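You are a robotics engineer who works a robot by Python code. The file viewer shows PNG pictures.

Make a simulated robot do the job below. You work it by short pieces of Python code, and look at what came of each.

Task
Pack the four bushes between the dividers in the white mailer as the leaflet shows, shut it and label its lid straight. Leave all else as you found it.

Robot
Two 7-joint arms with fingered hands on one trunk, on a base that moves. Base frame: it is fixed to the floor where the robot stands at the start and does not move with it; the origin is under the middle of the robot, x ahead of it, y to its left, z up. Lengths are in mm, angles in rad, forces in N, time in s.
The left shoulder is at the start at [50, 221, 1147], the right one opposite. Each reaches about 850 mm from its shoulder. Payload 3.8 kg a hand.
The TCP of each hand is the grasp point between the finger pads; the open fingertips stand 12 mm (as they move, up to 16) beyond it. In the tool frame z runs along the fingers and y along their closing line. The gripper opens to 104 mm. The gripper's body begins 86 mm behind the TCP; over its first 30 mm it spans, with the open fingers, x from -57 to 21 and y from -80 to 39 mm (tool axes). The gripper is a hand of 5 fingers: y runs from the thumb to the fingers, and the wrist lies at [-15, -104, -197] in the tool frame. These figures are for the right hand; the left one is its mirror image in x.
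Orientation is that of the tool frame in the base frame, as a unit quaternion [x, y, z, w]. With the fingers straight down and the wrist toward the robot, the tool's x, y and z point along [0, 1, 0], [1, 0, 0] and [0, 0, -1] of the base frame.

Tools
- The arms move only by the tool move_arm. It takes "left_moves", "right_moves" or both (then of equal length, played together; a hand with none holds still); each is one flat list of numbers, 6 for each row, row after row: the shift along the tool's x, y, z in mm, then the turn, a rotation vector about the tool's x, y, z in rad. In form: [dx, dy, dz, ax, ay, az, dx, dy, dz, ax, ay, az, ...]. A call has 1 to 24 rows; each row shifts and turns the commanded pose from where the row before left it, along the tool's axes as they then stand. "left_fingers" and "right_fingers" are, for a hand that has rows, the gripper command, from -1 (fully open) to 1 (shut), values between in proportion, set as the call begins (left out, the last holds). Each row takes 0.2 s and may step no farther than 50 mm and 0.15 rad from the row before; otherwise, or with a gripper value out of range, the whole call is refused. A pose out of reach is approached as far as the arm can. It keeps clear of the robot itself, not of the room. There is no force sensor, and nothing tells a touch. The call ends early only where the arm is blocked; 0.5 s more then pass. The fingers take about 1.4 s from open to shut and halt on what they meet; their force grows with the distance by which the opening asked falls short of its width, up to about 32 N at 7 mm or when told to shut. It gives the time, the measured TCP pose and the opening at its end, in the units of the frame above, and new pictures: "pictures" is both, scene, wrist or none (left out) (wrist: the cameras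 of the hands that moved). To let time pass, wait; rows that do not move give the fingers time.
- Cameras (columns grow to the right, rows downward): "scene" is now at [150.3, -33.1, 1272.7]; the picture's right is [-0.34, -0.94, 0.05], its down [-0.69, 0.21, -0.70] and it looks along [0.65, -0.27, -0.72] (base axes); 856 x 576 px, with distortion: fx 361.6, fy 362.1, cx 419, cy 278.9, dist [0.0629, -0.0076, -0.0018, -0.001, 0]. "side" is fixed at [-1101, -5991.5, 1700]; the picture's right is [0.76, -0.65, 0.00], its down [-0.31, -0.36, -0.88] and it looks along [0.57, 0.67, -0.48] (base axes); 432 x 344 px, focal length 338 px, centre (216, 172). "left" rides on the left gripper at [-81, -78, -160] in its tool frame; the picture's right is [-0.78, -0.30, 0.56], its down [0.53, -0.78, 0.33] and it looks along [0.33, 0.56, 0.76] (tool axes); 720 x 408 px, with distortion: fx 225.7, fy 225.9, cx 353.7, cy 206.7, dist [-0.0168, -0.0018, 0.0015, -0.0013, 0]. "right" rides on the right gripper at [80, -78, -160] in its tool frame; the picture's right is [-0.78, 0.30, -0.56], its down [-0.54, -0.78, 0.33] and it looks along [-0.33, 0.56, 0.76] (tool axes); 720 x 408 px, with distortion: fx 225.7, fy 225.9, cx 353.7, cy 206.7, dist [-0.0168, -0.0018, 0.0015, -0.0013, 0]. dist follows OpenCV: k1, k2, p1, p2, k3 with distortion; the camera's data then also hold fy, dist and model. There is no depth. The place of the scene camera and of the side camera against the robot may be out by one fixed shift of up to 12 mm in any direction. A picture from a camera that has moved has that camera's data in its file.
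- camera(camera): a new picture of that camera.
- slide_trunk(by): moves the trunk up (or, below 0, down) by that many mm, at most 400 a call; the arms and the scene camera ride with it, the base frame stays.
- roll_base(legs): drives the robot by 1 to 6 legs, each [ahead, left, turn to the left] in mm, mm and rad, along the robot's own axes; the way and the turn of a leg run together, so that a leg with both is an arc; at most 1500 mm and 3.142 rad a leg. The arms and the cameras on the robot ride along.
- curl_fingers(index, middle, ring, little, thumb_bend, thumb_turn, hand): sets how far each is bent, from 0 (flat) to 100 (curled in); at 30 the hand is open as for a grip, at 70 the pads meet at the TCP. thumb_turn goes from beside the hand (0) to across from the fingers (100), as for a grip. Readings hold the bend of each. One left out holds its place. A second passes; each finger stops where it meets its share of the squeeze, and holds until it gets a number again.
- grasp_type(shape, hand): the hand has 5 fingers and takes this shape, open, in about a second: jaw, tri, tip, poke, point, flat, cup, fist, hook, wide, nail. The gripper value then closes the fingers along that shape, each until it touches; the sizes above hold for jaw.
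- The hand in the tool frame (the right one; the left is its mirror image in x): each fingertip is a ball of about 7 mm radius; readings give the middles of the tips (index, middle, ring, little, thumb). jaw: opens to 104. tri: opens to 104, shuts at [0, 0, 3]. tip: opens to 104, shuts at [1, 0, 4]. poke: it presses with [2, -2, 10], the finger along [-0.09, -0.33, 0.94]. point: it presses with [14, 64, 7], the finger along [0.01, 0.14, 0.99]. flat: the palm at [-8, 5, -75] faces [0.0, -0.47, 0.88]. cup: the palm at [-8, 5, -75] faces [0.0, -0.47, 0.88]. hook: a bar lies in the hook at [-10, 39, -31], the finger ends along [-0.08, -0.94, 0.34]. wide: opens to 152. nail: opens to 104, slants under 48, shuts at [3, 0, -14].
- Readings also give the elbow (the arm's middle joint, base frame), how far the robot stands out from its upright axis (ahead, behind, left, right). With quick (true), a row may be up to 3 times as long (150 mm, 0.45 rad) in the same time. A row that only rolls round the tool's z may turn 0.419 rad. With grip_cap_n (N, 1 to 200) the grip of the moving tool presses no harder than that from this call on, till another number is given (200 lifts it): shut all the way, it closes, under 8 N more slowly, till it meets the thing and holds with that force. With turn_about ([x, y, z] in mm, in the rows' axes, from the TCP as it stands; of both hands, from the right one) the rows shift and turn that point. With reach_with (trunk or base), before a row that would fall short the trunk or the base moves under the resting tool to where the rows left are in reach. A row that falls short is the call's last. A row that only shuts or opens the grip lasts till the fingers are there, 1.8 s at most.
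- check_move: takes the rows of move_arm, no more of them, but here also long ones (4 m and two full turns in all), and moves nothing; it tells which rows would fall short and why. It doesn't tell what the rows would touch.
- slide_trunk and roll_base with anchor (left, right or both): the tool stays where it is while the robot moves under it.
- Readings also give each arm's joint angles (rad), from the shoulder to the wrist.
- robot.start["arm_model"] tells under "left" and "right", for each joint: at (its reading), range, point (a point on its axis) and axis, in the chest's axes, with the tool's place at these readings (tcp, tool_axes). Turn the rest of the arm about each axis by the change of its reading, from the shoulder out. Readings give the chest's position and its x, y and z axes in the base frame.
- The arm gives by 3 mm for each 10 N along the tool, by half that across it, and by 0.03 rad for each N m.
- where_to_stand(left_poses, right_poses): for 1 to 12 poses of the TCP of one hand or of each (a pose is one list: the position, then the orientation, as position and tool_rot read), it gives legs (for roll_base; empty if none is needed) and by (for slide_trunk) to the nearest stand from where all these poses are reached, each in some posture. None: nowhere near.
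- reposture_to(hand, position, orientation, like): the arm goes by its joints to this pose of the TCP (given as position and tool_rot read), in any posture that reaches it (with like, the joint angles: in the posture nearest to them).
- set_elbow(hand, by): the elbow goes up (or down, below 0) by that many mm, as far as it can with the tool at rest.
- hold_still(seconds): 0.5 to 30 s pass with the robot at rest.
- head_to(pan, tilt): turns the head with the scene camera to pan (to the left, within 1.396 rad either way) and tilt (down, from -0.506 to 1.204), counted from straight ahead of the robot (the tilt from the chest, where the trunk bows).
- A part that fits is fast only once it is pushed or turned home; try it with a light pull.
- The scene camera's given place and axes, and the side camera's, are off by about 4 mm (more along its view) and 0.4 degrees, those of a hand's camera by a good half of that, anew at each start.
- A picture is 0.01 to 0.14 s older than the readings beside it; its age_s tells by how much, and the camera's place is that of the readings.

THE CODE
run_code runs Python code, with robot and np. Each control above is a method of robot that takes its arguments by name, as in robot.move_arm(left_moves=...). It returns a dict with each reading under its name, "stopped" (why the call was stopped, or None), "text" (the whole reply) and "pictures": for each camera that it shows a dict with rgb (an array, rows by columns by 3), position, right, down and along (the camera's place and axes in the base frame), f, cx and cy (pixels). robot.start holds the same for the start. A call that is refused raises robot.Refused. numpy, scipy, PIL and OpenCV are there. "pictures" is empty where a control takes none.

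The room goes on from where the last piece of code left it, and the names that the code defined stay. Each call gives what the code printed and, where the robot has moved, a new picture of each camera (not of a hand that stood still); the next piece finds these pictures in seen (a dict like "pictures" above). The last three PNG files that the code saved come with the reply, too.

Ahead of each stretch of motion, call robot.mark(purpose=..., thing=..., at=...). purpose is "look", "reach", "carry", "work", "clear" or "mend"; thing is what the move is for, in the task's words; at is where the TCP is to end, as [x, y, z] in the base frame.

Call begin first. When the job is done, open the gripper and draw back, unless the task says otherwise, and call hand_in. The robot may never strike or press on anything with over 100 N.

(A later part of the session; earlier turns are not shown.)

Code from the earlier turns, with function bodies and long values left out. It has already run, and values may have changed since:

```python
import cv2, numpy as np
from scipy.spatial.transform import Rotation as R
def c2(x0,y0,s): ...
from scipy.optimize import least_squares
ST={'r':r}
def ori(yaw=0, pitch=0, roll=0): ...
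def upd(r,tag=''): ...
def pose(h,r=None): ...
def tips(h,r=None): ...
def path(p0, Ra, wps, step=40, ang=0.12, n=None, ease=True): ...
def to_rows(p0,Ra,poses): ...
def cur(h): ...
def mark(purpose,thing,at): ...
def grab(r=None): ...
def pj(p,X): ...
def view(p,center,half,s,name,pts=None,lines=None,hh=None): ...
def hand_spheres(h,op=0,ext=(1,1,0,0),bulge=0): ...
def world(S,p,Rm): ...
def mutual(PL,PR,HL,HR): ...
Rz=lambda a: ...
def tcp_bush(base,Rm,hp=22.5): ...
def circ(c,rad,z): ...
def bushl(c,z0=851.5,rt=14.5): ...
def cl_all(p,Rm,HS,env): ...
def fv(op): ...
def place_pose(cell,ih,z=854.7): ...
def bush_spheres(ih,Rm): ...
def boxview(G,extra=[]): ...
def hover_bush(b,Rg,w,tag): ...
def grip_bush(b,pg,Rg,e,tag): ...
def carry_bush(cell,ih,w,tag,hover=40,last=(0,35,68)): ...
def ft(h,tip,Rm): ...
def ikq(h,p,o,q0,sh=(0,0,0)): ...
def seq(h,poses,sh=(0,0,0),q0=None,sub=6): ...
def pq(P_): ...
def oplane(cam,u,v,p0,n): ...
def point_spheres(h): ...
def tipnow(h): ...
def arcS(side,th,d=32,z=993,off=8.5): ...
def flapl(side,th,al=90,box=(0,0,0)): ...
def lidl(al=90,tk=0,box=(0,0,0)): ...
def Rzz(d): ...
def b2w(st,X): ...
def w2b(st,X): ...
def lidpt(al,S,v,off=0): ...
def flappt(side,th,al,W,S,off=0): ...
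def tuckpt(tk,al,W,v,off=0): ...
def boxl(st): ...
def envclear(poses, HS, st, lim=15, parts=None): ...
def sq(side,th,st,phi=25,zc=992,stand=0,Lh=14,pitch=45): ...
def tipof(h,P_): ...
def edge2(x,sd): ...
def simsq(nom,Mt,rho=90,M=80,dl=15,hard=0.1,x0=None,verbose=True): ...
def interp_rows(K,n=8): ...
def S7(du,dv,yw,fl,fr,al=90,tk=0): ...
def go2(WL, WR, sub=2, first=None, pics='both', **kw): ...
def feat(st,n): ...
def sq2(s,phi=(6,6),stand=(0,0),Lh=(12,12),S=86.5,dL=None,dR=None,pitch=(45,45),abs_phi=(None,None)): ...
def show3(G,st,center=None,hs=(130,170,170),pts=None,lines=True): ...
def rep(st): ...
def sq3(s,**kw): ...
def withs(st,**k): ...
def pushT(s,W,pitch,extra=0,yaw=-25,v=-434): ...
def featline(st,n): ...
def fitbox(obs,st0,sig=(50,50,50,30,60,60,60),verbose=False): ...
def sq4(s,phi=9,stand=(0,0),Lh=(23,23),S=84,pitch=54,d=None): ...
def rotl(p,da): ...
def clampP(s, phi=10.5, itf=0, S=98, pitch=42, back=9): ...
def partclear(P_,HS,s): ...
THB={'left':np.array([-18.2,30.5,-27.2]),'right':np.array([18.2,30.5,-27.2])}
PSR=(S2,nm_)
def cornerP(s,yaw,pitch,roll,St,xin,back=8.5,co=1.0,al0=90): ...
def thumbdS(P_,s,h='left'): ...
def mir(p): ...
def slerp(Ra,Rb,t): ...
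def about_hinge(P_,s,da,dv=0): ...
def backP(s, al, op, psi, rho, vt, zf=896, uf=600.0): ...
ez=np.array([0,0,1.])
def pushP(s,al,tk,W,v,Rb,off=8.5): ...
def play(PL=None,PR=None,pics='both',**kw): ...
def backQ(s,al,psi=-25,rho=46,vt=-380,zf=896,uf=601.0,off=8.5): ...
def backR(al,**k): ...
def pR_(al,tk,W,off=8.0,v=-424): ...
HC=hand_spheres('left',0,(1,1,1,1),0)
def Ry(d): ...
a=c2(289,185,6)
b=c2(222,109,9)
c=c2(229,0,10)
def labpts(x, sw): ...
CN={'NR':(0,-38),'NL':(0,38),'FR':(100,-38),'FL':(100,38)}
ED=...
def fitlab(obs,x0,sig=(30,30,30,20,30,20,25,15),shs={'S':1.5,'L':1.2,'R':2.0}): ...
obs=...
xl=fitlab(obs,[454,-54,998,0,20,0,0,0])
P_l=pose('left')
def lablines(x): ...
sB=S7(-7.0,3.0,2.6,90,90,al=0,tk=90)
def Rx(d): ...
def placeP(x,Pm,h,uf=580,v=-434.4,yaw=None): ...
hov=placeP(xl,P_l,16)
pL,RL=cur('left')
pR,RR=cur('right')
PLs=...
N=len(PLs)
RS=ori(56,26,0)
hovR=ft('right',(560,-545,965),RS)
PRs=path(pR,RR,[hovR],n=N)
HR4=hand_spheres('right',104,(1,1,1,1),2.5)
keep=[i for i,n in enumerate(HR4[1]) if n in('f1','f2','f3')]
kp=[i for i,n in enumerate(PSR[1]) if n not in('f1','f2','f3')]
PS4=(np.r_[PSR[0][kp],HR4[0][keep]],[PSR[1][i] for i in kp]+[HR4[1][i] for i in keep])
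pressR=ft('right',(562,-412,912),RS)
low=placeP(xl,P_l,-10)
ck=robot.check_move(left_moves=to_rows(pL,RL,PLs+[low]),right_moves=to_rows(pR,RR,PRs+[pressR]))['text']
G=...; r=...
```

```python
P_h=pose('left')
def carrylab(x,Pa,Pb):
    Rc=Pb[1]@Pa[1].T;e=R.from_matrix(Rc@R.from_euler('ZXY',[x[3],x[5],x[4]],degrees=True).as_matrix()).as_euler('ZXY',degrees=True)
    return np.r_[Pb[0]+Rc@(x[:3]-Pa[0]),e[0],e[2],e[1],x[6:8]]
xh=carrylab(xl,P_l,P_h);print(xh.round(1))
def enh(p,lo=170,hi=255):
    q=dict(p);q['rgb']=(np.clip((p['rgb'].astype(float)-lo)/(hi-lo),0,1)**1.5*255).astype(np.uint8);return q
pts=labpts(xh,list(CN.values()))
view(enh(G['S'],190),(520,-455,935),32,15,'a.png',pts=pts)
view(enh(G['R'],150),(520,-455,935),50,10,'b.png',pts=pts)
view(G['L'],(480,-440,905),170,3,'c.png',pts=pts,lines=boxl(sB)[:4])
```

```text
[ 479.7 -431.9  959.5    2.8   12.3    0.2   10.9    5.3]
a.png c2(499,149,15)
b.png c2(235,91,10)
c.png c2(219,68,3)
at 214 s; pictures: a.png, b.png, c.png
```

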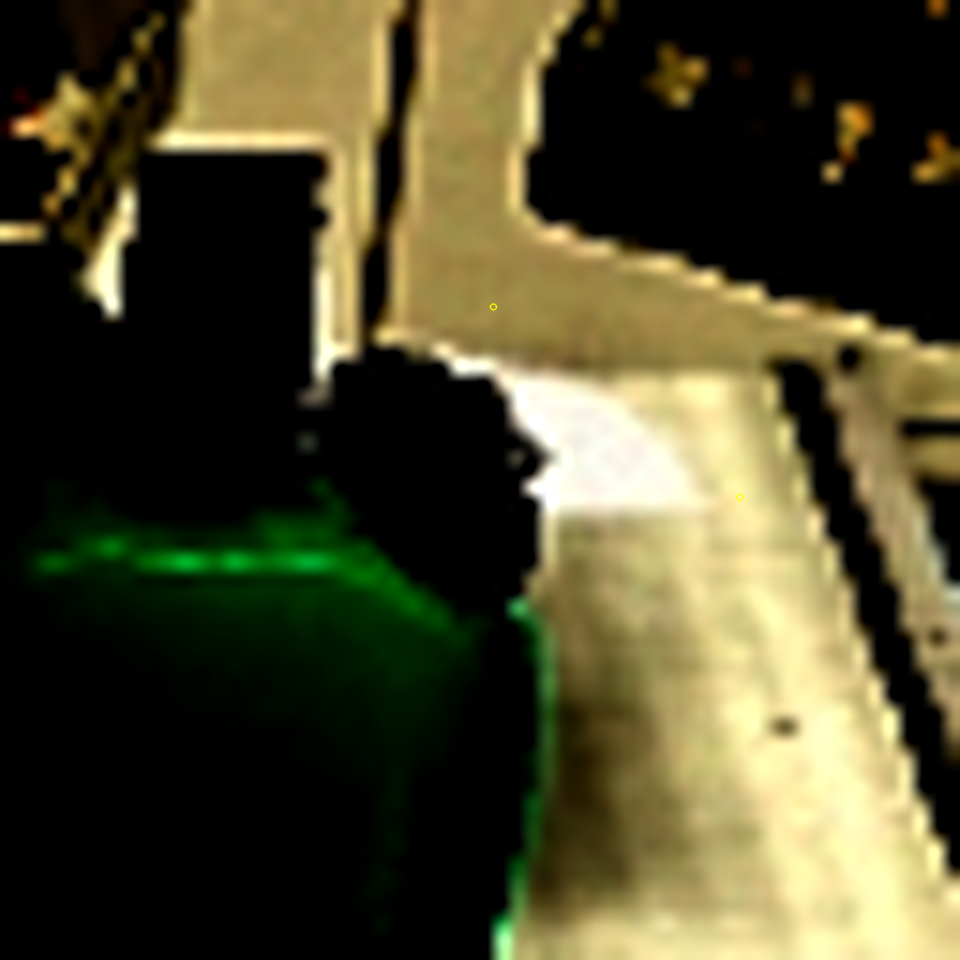

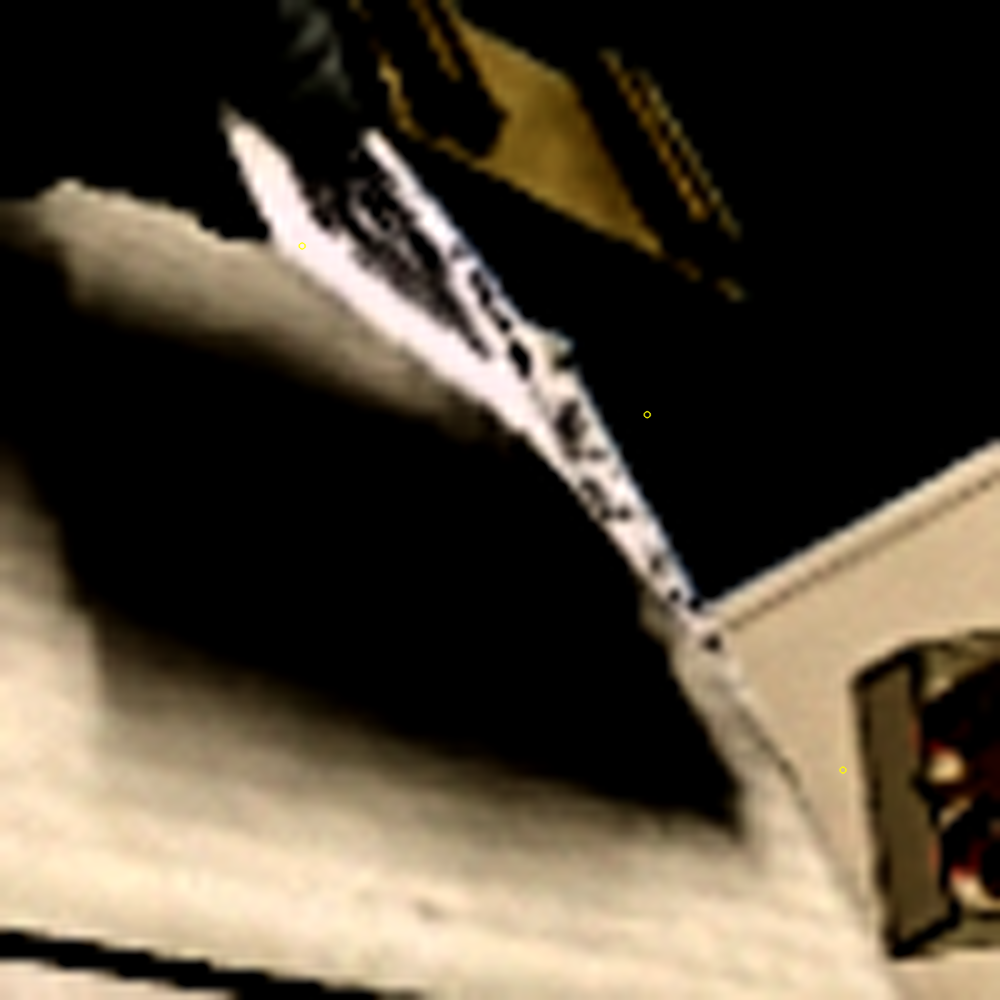

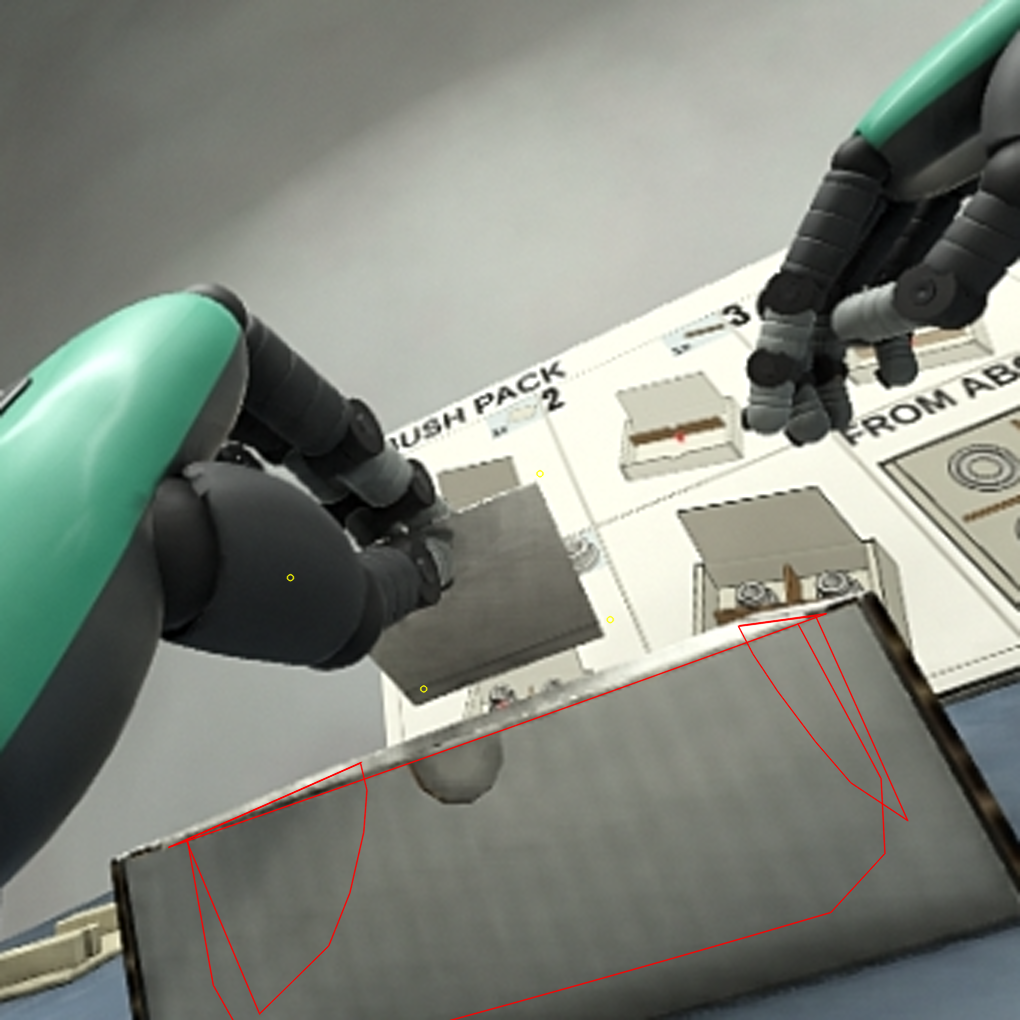

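```python
aL=c2(254,148,4);bS=c2(445,121,7);cR=c2(176,37,5);aS=c2(499,149,15);bR=c2(235,91,10)
labobs={'L':{'NR':aL(577,324),'FR':aL(665,526),'FL':aL(416,620),'eN1':aL(480,362),'eR1':aL(622,425),'eL1':aL(365,563)},
'S':{'NR':aS(712,512),'eR1':aS(650,437),'eR2':aS(590,383)},
'R':{'NR':bR(272,245),'eN1':bR(230,135),'eR1':bR(400,342),'eR2':bR(530,440),'eR3':bR(640,572)}}
boxobs={'L':{'FLt':aL(18,826),'FRt':aL(1020,471),'notchL':aL(405,697),'notchR':aL(528,657),'FRb':(567.3,370.8)},
'S':{'FLt':bS(100,690),'FRt':bS(912,692),'FLb':bS(88,860),'FRb':bS(835,863),'BLt':bS(80,370),'BRt':bS(790,372)},
'R':{'FRt':cR(250,770),'FRb':cR(146,965),'BRt':cR(797,855),'FLb':cR(63,402)}}
def joint(G,labobs,boxobs,x0,s0_,shs={'S':2.0,'L':1.2,'R':2.0}):
    ks=list(boxobs);x0=np.array(x0,float)
    def f(z):
        x=z[:8];st_=withs(s0_,du=z[8],dv=z[9],yw=z[10]);res=[]
        for i,k in enumerate(ks):
            cam=G[k];sh=z[11+2*i:13+2*i]
            for n,uv in labobs.get(k,{}).items():
                if n in CN: res.append((pj(cam,labpts(x,[CN[n]]))[0]+sh-uv)/0.4)
                else:
                    q=pj(cam,labpts(x,ED[n[:2]]))+sh;j=min(len(q)-2,np.linalg.norm(q-uv,axis=1).argmin());t=q[j+1]-q[j];t/=np.linalg.norm(t);w=np.array(uv)-q[j]
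                    res.append([(t[0]*w[1]-t[1]*w[0])/0.4])
            for n,uv in boxobs[k].items(): res.append((pj(cam,feat(st_,n))[0]+sh-uv)/0.8)
            res.append(sh/shs[k])
        res.append((x-x0)/np.array((10,10,10,10,20,10,20,15)));return np.concatenate(res)
    o=least_squares(f,np.r_[x0,s0_[:3],np.zeros(2*len(ks))],loss='soft_l1');sd=np.sqrt(np.diag(np.linalg.inv(o.jac.T@o.jac)))
    st_=withs(s0_,du=o.x[8],dv=o.x[9],yw=o.x[10])
    print('label',o.x[:8].round(1),'box',o.x[8:11].round(1),'sd',sd[:11].round(1),'shifts',o.x[11:].round(1));print((o.fun[:-8]).round(1))
    print({k:w2b(st_,labpts(o.x[:8],[v])[0]).round(1).tolist() for k,v in CN.items()})
    return o.x[:8],st_
xj,sJ=joint(G,labobs,boxobs,xh,sB)
view(G['L'],(520,-434,925),130,4,'a.png',lines=lablines(xj))
view(G['R'],(520,-434,925),100,5,'c.png',lines=lablines(xj)+boxl(sJ)[-4:])
print(tips('left').round(1))
```

```text
label [ 478.1 -430.1  957.3    3.8   13.7    0.2   10.6    6.4] box [-6.6  4.7  3. ] sd [0.7 0.8 0.4 0.5 1.8 0.5 3.9 4.8 0.6 0.7 0.3] shifts [ 0.  -0.1 -0.1 -0.5 -0.2 -0.4]
[-1.3 -0.3  1.9  0.3 -0.4 -0.7  0.2  0.1 -0.5  0.6  1.7  0.3  0.3  0.3  0.6 -0.  -1.2 -0.2 -1.   0.  -0.1  0.5  0.3 -0.4  0.8  0.6 -0.7 -0.6 -0.
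  0.6  0.1 -0.4  0.6 -0.2 -0.2 -1.1 -2.1 -0.  -0.2  0.9  0.5  1.5  1.1 -1.1  1.5 -1.  -0.7 -0.4 -1.4  1.   0.1 -0.7  5.  -0.1 -0.2]
{'NR': [485.3, -470.5, 957.1], 'NL': [484.2, -394.5, 957.4], 'FR': [576.8, -469.0, 918.0], 'FL': [575.7, -393.0, 918.3]}
a.png c2(254,148,4)
c.png c2(176,37,5)
[[ 490.1 -438.2  960.8]
 [ 493.1 -421.9  960.3]
 [ 490.1 -405.1  955.4]
 [ 483.  -386.6  956.2]
 [ 488.4 -432.8  950.5]]
at 214 s; pictures: a.png, c.png
```

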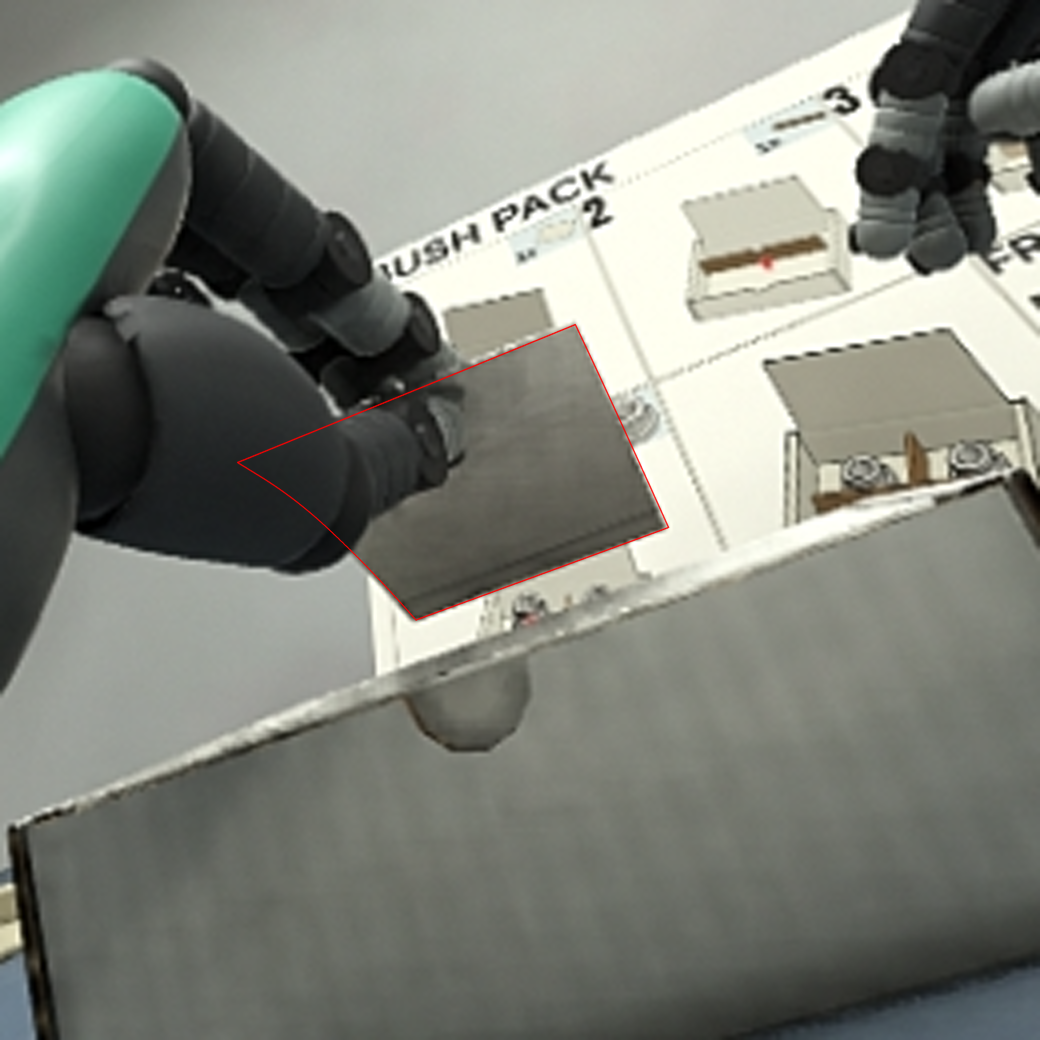

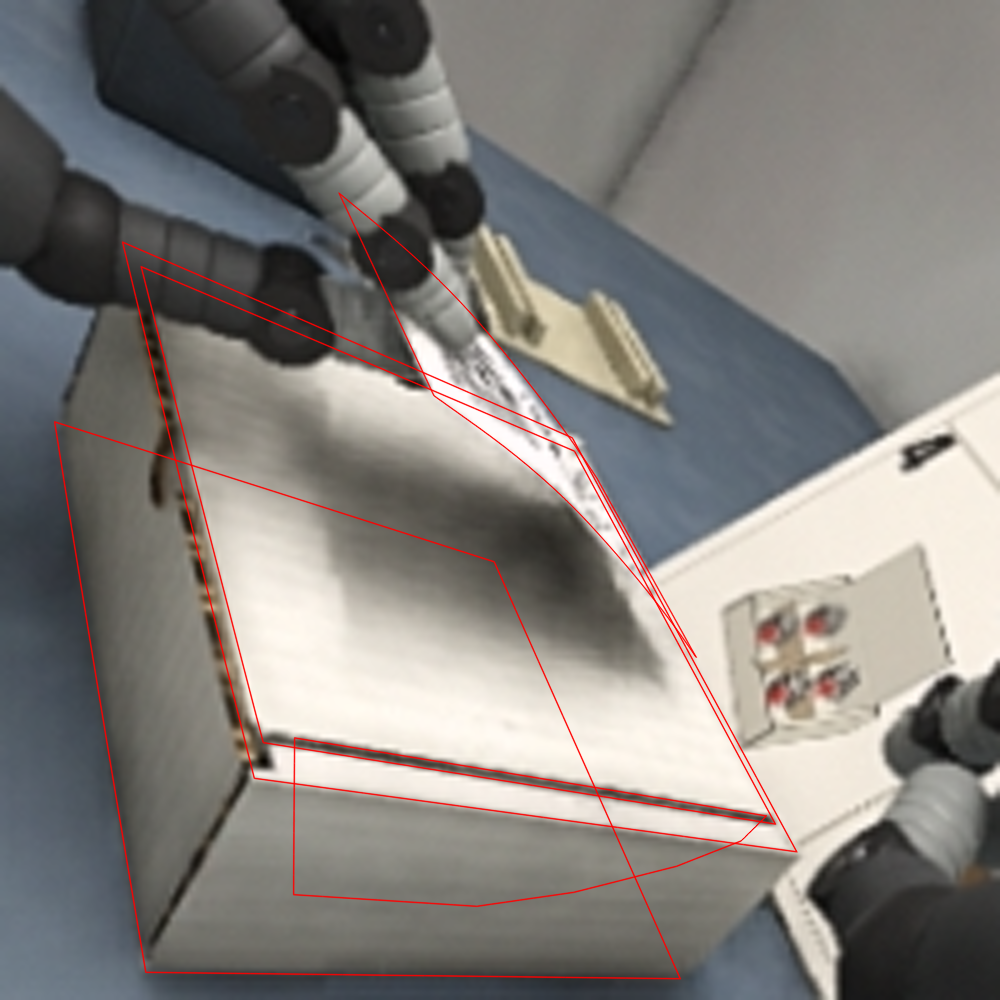

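```python
sB=sJ;Rs=Rzz(sB[2]);pL,RL=cur('left');pR,RR=cur('right')
Rc=Rzz(-0.7);piv=labpts(xj,[(100,0)])[0]
def Lp(du,dv,dz,f=1.0):
    Rf=Rzz(-0.7*f);return (piv+Rf@(pL-piv)+Rs@np.array([du,dv,dz]),Rf@RL)
PLs=[Lp(2,-2,-3,0.6),Lp(3.3,-3.2,-8),Lp(3.3,-3.2,-13),Lp(3.3,-3.2,-17),Lp(3.3,-3.2,-20),Lp(3.3,-3.2,-20),Lp(3.8,-3.2,-20),Lp(4.8,-3.2,-20),Lp(5,-3.2,-20)]
RT=np.array([[13.8,62.6,0],[-10.2,59,3.1],[-27.5,60,0]])
def midP(t,Rm): return (b2w(sB,t)-Rm@RT[1],Rm)
RS2=ori(56,26,-2)
m0=w2b(sB,pR+RR@RT[1]);print(m0)
KR=[(580,-545,958),(575,-520,953),(570,-490,947),(566,-462,940),(564,-443,932),(563,-438,922),(563,-438,914),(563,-438,909),(563,-438,907)]
PRs=[midP(t,slerp(RR,RS2,min(1,(i+1)/4))) for i,t in enumerate(KR)]
print(w2b(sB,PRs[-1][0]+RT@PRs[-1][1].T).round(1),w2b(sB,PRs[-1][0]+PRs[-1][1]@THB['right']).round(1))
eL=np.array([-0.9,1.4,1.5])
print('L',envclear([(PLs[-1][0]+eL,PLs[-1][1])],HC,sB,lim=12),'mutual',mutual(PLs,PRs,HC,PS4),envclear(PRs[:6],PS4,sB,lim=12))
ck=robot.check_move(left_moves=to_rows(pL,RL,PLs),right_moves=to_rows(pR,RR,PRs))['text'];print(ck[:40])
```

```text
[ 578.7 -567.7  960.5]
[[ 544.8 -422.   910.5]
 [ 563.  -438.   907. ]
 [ 576.4 -448.7  910.8]] [ 516.5 -451.7  920.7]
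L {'lid': (2.7, 'th', 0), 'tuck': (2.7, 'th', 0), 'box': (3.1, 'th', 0)} mutual (3.9, 'f0', 'th', 5) {'lid': (7.7, 'f1', 5), 'box': (9.1, 'f1', 5)}
every row is in reach
left fingertips at
at 214 s; pictures: scene, side
```

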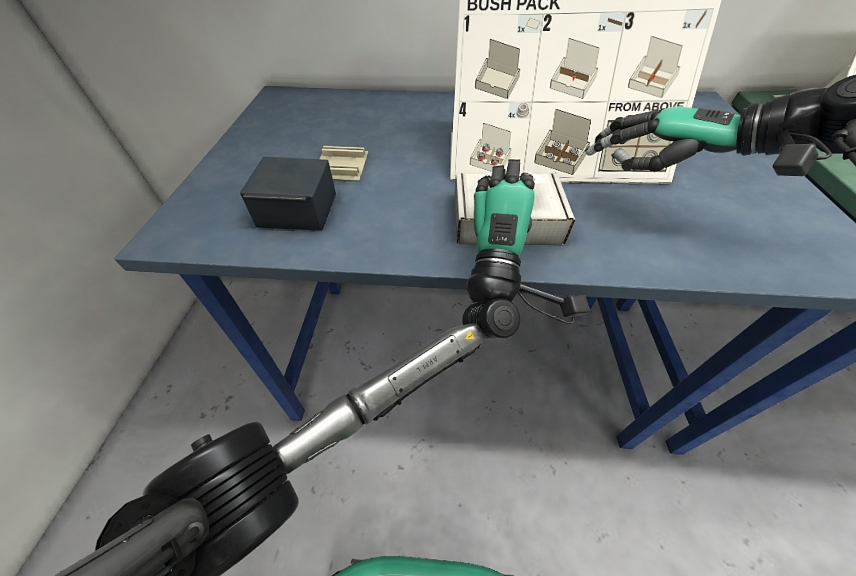

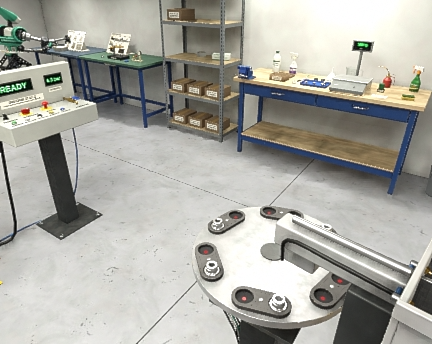

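```python
RS2=ori(60,14,-3)
KR=[(584,-545,958),(582,-520,955),(579,-492,950),(577,-466,942),(575,-450,932),(574,-446,922),(574,-446,914),(574,-446,909),(574,-446,906.5)]
PRs=[midP(t,slerp(RR,RS2,min(1,(i+1)/4))) for i,t in enumerate(KR)]
PLs=[Lp(2,-2,-3,0.6),Lp(3.3,-3.2,-8),Lp(3.3,-3.2,-13),Lp(3.3,-3.2,-17),Lp(3.3,-3.2,-19.5)]+[Lp(3.3,-3.2,-19.5)]*2+[Lp(3.6,-3.2,-19.5)]*2
print(w2b(sB,PRs[-1][0]+RT@PRs[-1][1].T).round(1),w2b(sB,PRs[-1][0]+PRs[-1][1]@THB['right']).round(1))
mu=mutual(PLs,PRs,HC,PS4);print('mutual',mu,envclear(PRs[:6],PS4,sB,lim=22))
xs=xj.copy();xs[:3]+=Rs@np.array([3.3,-3.2,-19.5]);xs[6]-=6;xs[7]-=10
LP=labpts(xs,[(a_,b_) for a_ in np.linspace(0,65,27) for b_ in np.linspace(-38,38,20)]);print(w2b(sB,labpts(xs,[(40,0),(55,0),(100,0)])).round())
ith=[i for i,n in enumerate(PS4[1]) if n=='th'];Wt=world(PS4[0][ith],*PRs[-1]);dth=(np.linalg.norm(Wt[:,None,:3]-LP[None],axis=2).min(1)-Wt[:,3]).min();print('thumb-label',dth)
ck=robot.check_move(left_moves=to_rows(pL,RL,PLs),right_moves=to_rows(pR,RR,PRs))['text'];print(ck[:200])
```

```text
[[ 555.2 -430.5  909.1]
 [ 574.  -446.   906.5]
 [ 588.5 -455.1  910.7]] [ 530.2 -459.3  927.5]
mutual (17.5, 'f0', 'th', 5) {'lid': (7.8, 'f1', 5), 'box': (9.1, 'f1', 5)}
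[[ 527. -435.  927.]
 [ 541. -435.  923.]
 [ 584. -434.  910.]]
thumb-label -6.301584302259164
every row is in reach
left fingertips at the last pose, as now bent (base frame): [[596.0, -287.0, 941.0], [594.0, -271.0, 940.0], [587.0, -255.0, 935.0], [575.0, -240.0, 937.0], [593.0, -282.0, 931.0
at 214 s; pictures: scene, side
```

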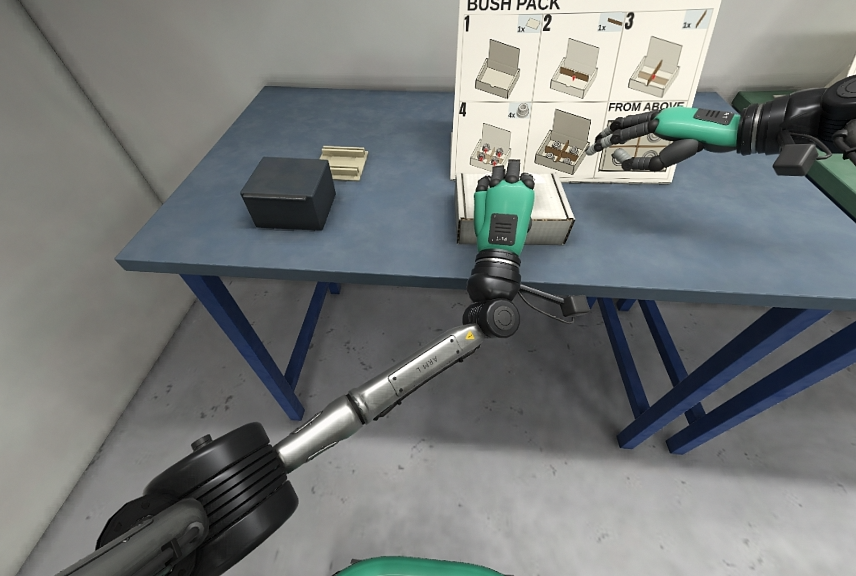

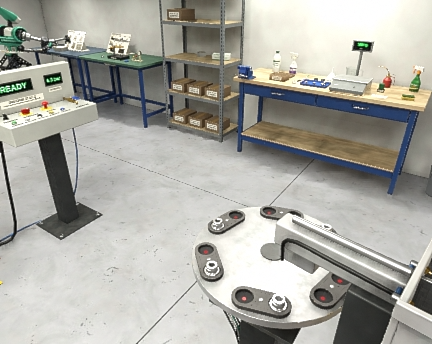

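```python
KR=[(584,-545,958),(582,-520,956),(580,-492,952),(578,-466,945),(577,-450,935),(576.5,-446,924),(576.5,-446,915),(576.5,-446,909),(576.5,-446,906)]
PRs=[midP(t,slerp(RR,RS2,min(1,(i+1)/4))) for i,t in enumerate(KR)]
mark('work','label: lay it on the lid and press its far end',PLs[-1][0])
r=play(PLs,PRs)
G=grab(r);print(w2b(sB,tips('left')).round(1),w2b(sB,tips('right')).round(1),r['right_bend'])
TG=b2w(sB,np.array([(480,-396.4,905),(480,-472.4,905),(580,-472.4,905),(580,-396.4,905)]))
view(G['L'],(520,-434,915),100,5,'a.png')
view(G['S'],(520,-434,915),70,7,'b.png',pts=TG)
view(G['R'],(520,-434,915),100,5,'c.png',pts=TG)
```

```text
left t 216.0 [ 488.8 -432.7  937.4] gap 0.0 bend [70.0, 71.0, 72.0, 72.0, 70.0, 100.0] elbow [  64. -144.  909.] q [ 0.7 -0.  -1.   1.2 -1.8 -0.9  2.2]  err [-2.9  2.4  0.8] 0.007
right t 216.0 [ 533.8 -484.1  900.4] gap 28.0 bend [28.0, 29.0, 30.0, 34.0, 100.0, 61.0] elbow [ 141. -677. 1044.] q [ 1.2  0.5 -0.8  1.  -1.5  1.1  2.2]  err [0.7 0.2 6.2] 0.019
Traceback (most recent call last):
  File "code144", line 5, in <module>
    G=grab(r);print(w2b(sB,tips('left')).round(1),w2b(sB,tips('right')).round(1),r['right_bend'])
  File "code13", line 9, in grab
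    out[kind]=C(p,kind)
              ~^^^^^^^^
  File "code13", line 4, in C
    return corr(p,kind,CAL,h)
  File "code12", line 35, in corr
    c=cal[kind];Rm=Rc(p)
                   ~~^^^
TypeError: 'numpy.ndarray' object is not callable
at 216 s; pictures: scene, right, left, side
```

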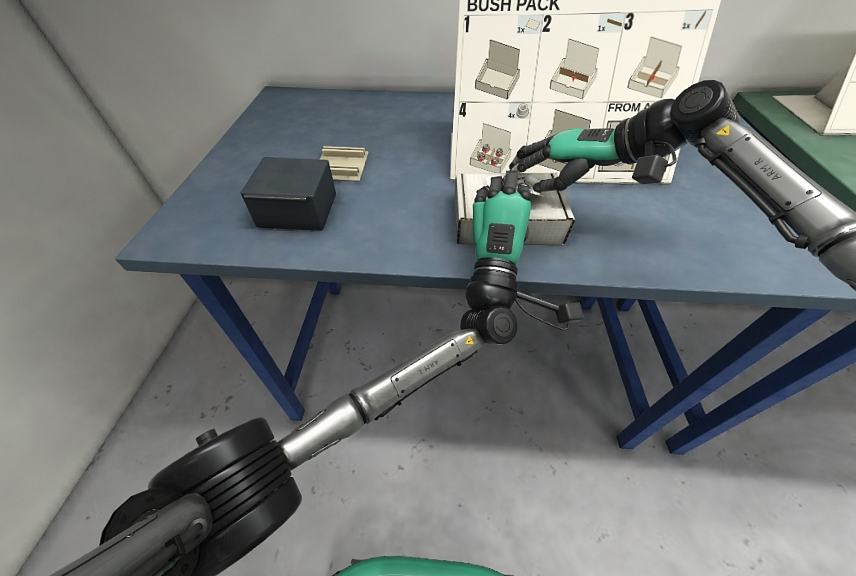

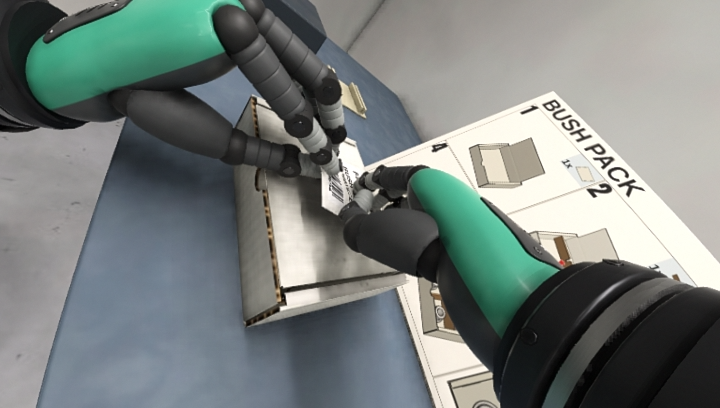

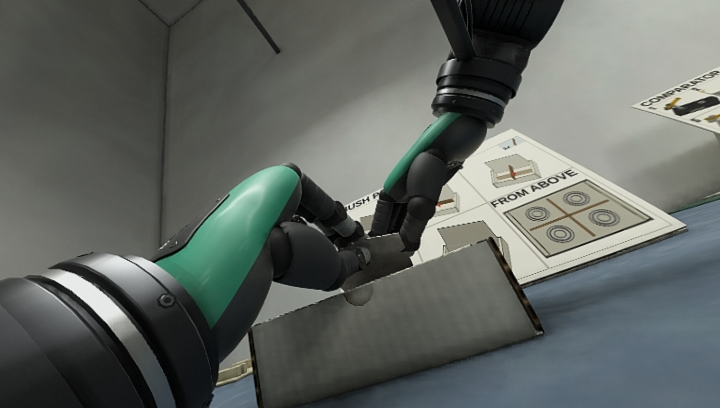

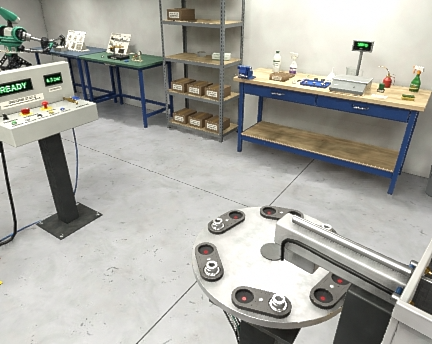

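```python
print(w2b(sB,tips('left')).round(1),w2b(sB,tips('right')).round(1),ST['r']['right_bend'])
```

```text
[[ 497.9 -442.3  940.7]
 [ 501.9 -426.2  940. ]
 [ 499.9 -409.3  935. ]
 [ 494.  -390.4  935.6]
 [ 496.5 -436.9  930.3]] [[ 558.1 -430.6  915.9]
 [ 579.6 -444.8  914.2]
 [ 591.2 -454.7  917.5]
 [ 599.1 -472.7  932.2]
 [ 533.2 -460.   934.2]] [28.0, 29.0, 30.0, 34.0, 100.0, 61.0]
at 216 s; pictures: none, as the robot has not moved
```

```python
def Rc(p): return np.array([p['right'],p['down'],p['along']],float)
def Lp(du,dv,dz,f=1.0):
    Rf=Rzz(-0.7*f);return (piv+Rf@(pL-piv)+Rs@np.array([du,dv,dz]),Rf@RL)
G=grab(ST['r'])
TG=b2w(sB,np.array([(480,-396.4,905),(480,-472.4,905),(580,-472.4,905),(580,-396.4,905)]))
view(G['L'],(520,-434,915),70,7,'a.png',pts=tips('right'))
view(G['S'],(520,-434,915),60,8,'b.png',pts=TG)
view(G['R'],(520,-434,915),80,6,'c.png',pts=TG)
print(cur('right')[0],pose('right')[0],R.from_matrix(pose('right')[1]@cur('right')[1].T).as_rotvec(),np.array(ST['r']['right_fingertips']))
```

```text
a.png c2(307,203,7)
b.png c2(455,131,8)
c.png c2(257,108,6)
[ 533.1 -484.3  894.2] [ 533.8 -484.1  900.4] [ 0. -0.  0.] [[ 13.8  62.6   0. ]
 [-11.9  61.5   2.9]
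 [-27.1  60.2   0. ]
 [-44.3  53.3 -16.2]
 [ 17.8  30.5 -27.8]]
at 216 s; pictures: a.png, b.png, c.png
```

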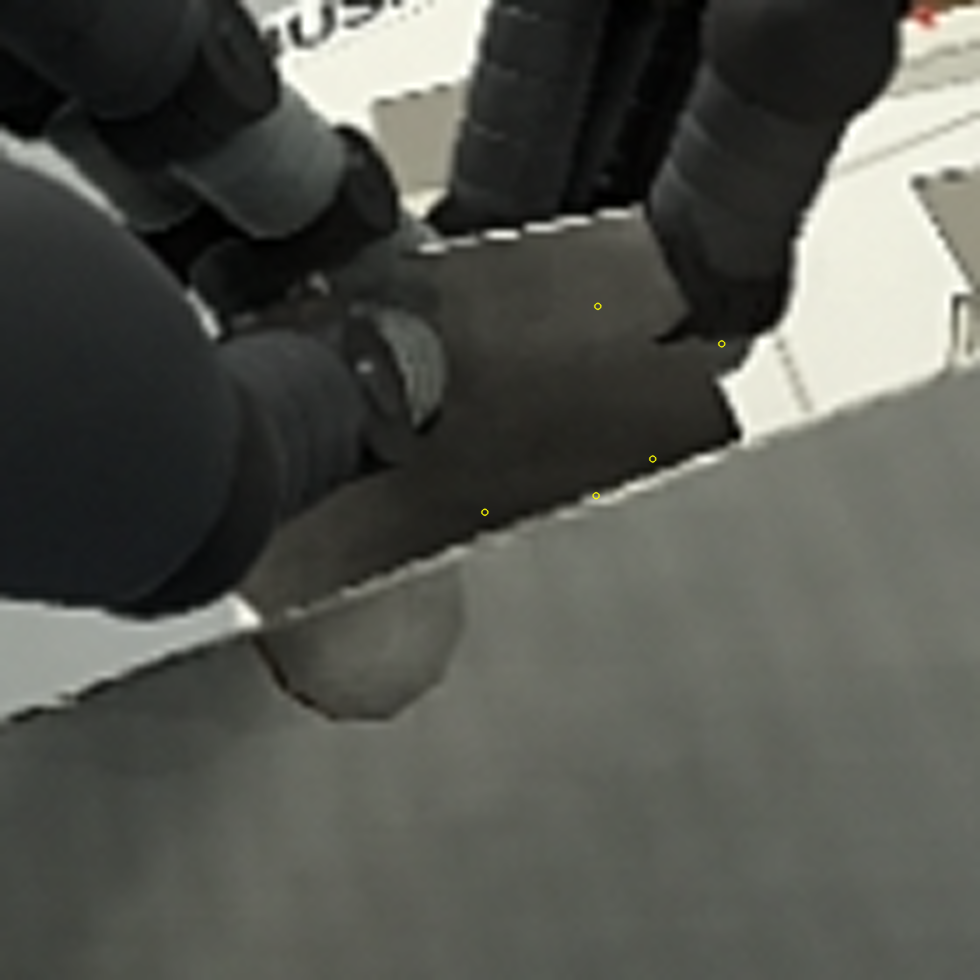

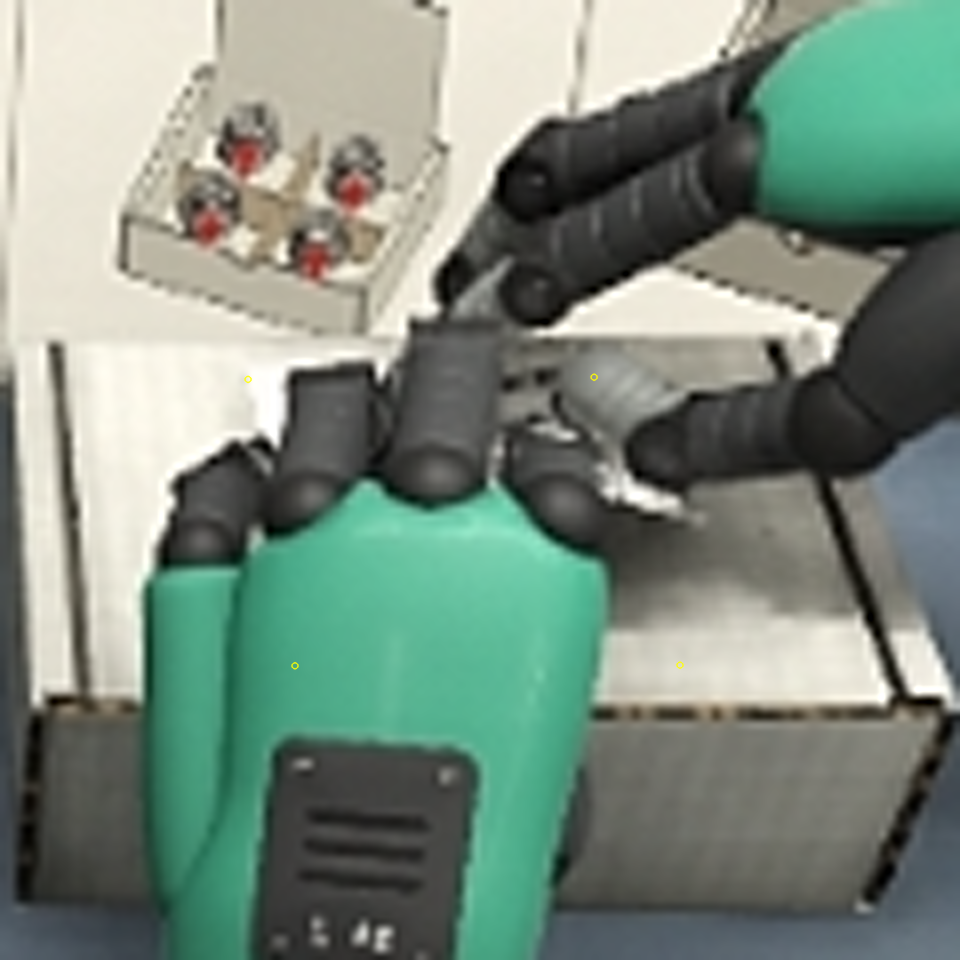

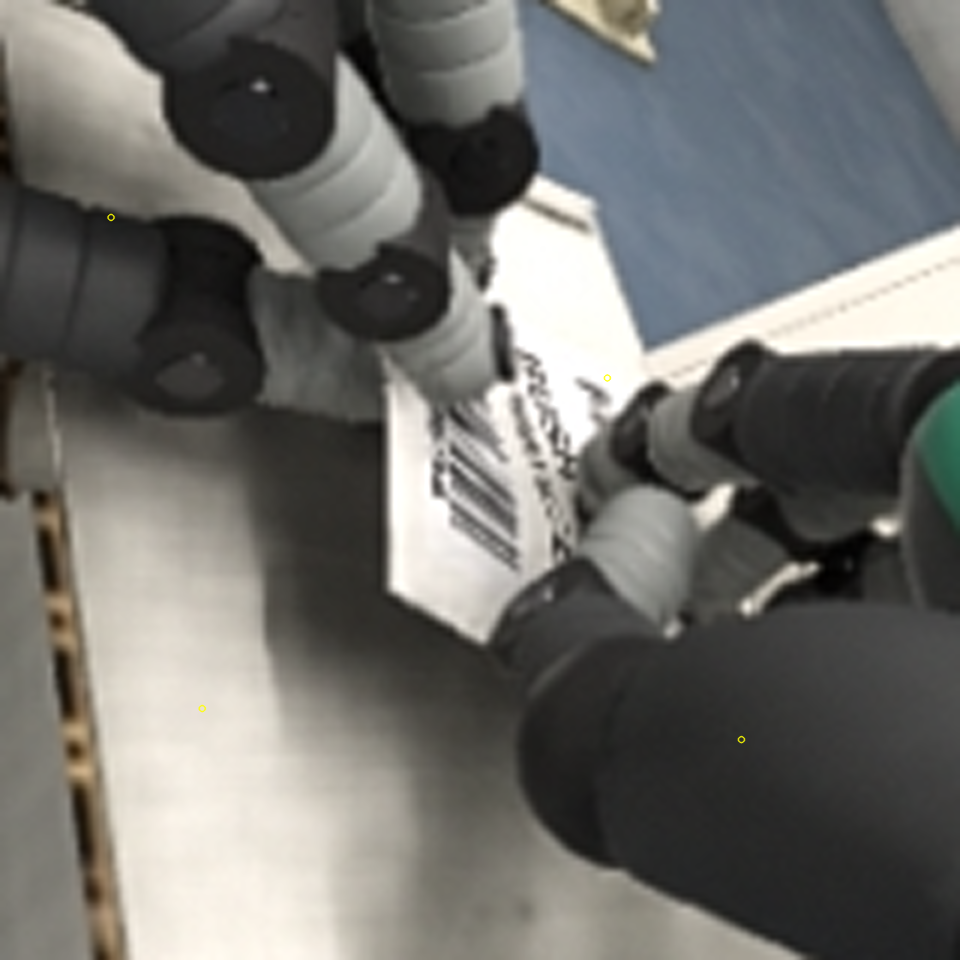

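```python
pL,RL=cur('left');H14=hand_spheres('left',14,(1,1,1,1),0)
eu=Rs@np.array([1,0,0.]);ev=Rs@np.array([0,1,0.])
Rst=Rzz(-8)@Ry(6)@RL;Tt=np.array([0,-15,3.])
stop=(b2w(sB,(455.0,-366,893))-Rst@Tt-np.array([-2,2,0.8]),Rst)
PLs=[(pL+ez*1.5,RL),(pL+ez*3,RL),(pL+ez*3-eu*6,RL),(pL+ez*3-eu*18,RL),(pL+ez*3-eu*34,RL)]
PLs+=path(*PLs[-1],[(b2w(sB,(446,-410,934)),slerp(RL,Rst,0.4)),(stop[0]-eu*7+ez*3,Rst),stop],step=26,ang=0.1,ease=False)
for P_ in PLs: print(w2b(sB,P_[0]).round(),{k:v[:2] for k,v in envclear([(P_[0]+np.array([-2.5,2.2,0.8]),P_[1])],H14,sB,lim=10).items()})
print(mutual(PLs,[cur('right')]*len(PLs),H14,PS4))
print(robot.check_move(left_moves=to_rows(pL,RL,PLs))['text'][:40])
```

```text
[ 498. -438.  938.] {'lid': (0.5, 'th'), 'tuck': (0.5, 'th'), 'box': (1.2, 'th')}
[ 498. -438.  940.] {'lid': (1.9, 'th'), 'tuck': (1.9, 'th'), 'box': (2.7, 'th')}
[ 492. -438.  940.] {'lid': (3.3, 'th'), 'tuck': (3.3, 'th'), 'box': (4.0, 'th')}
[ 480. -438.  940.] {'lid': (7.3, 'th'), 'tuck': (7.3, 'th'), 'box': (7.4, 'th')}
[ 464. -438.  940.] {}
[ 448. -419.  937.] {}
[ 447. -399.  930.] {}
[ 449. -374.  918.] {}
[ 459. -367.  907.] {'lid': (5.5, 'f1'), 'flapL': (6.6, 'f1'), 'tuck': (3.8, 'th'), 'box': (2.5, 'th')}
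(23.2, 'f0', 'f0', 1)
every row is in reach
left fingertips at
at 216 s; pictures: scene, side
```

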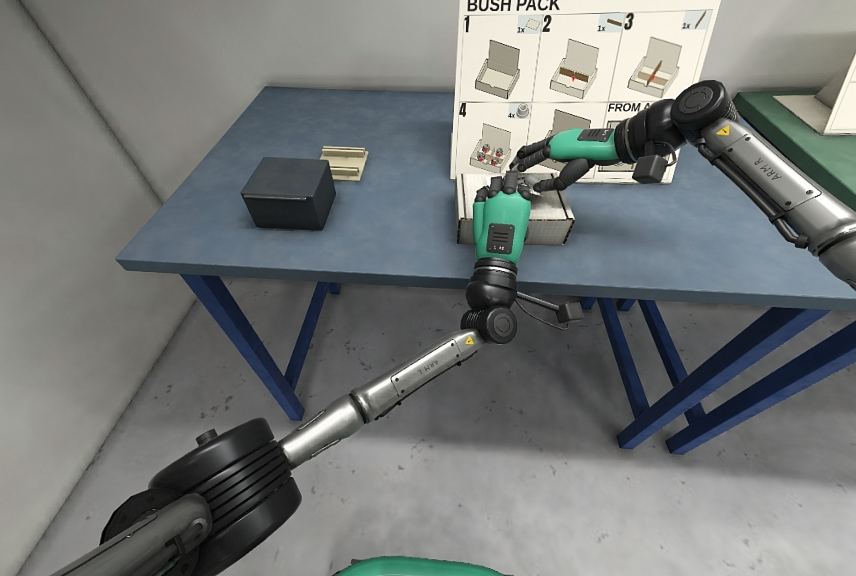

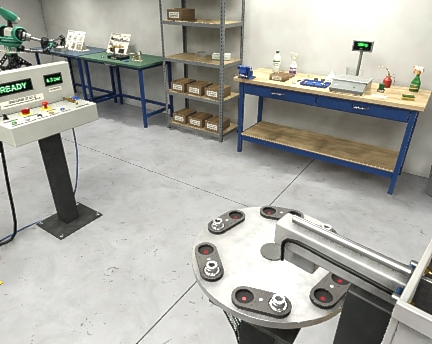

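```python
PLs=[(pL+ez*1.5,RL),(pL+ez*3,RL),(pL+ez*3.5,RL),(pL+ez*3.5-eu*5,RL),(pL+ez*3.5-eu*16,RL),(pL+ez*3-eu*32,RL),(pL+ez*1-eu*46+ev*12,RL)]
mark('clear','label: let go of its near end',PLs[-1][0])
r=play(PLs,None,left_fingers=fv(16))
G=grab(r);print(w2b(sB,tips('left')).round(1),w2b(sB,tips('right')).round(1),r['right_bend'])
view(G['L'],(520,-434,915),70,7,'a.png')
view(G['S'],(520,-434,915),60,8,'b.png',pts=TG)
view(G['R'],(520,-434,915),80,6,'c.png',pts=TG)
```

```text
left t 218.6 [ 443.7 -424.9  938.2] gap 15.2 bend [64.0, 64.0, 64.0, 64.0, 64.0, 100.0] elbow [  32. -116.  887.] q [ 0.6  0.1 -1.   1.4 -1.8 -0.9  2.1]  err [-1.5  0.5  0.6] 0.007
[[ 455.8 -432.1  953. ]
 [ 459.2 -415.3  950.7]
 [ 459.6 -398.9  950.8]
 [ 452.7 -380.1  951.9]
 [ 450.7 -427.1  921.5]] [[ 557.9 -430.7  916. ]
 [ 579.3 -444.2  911.5]
 [ 590.9 -454.9  917.6]
 [ 597.3 -471.5  933.6]
 [ 533.5 -460.   933.2]] [29.0, 29.0, 30.0, 34.0, 100.0, 61.0]
a.png c2(327,203,7)
b.png c2(455,131,8)
c.png c2(257,109,6)
at 219 s; pictures: scene, left, side, a.png, b.png, c.png
```

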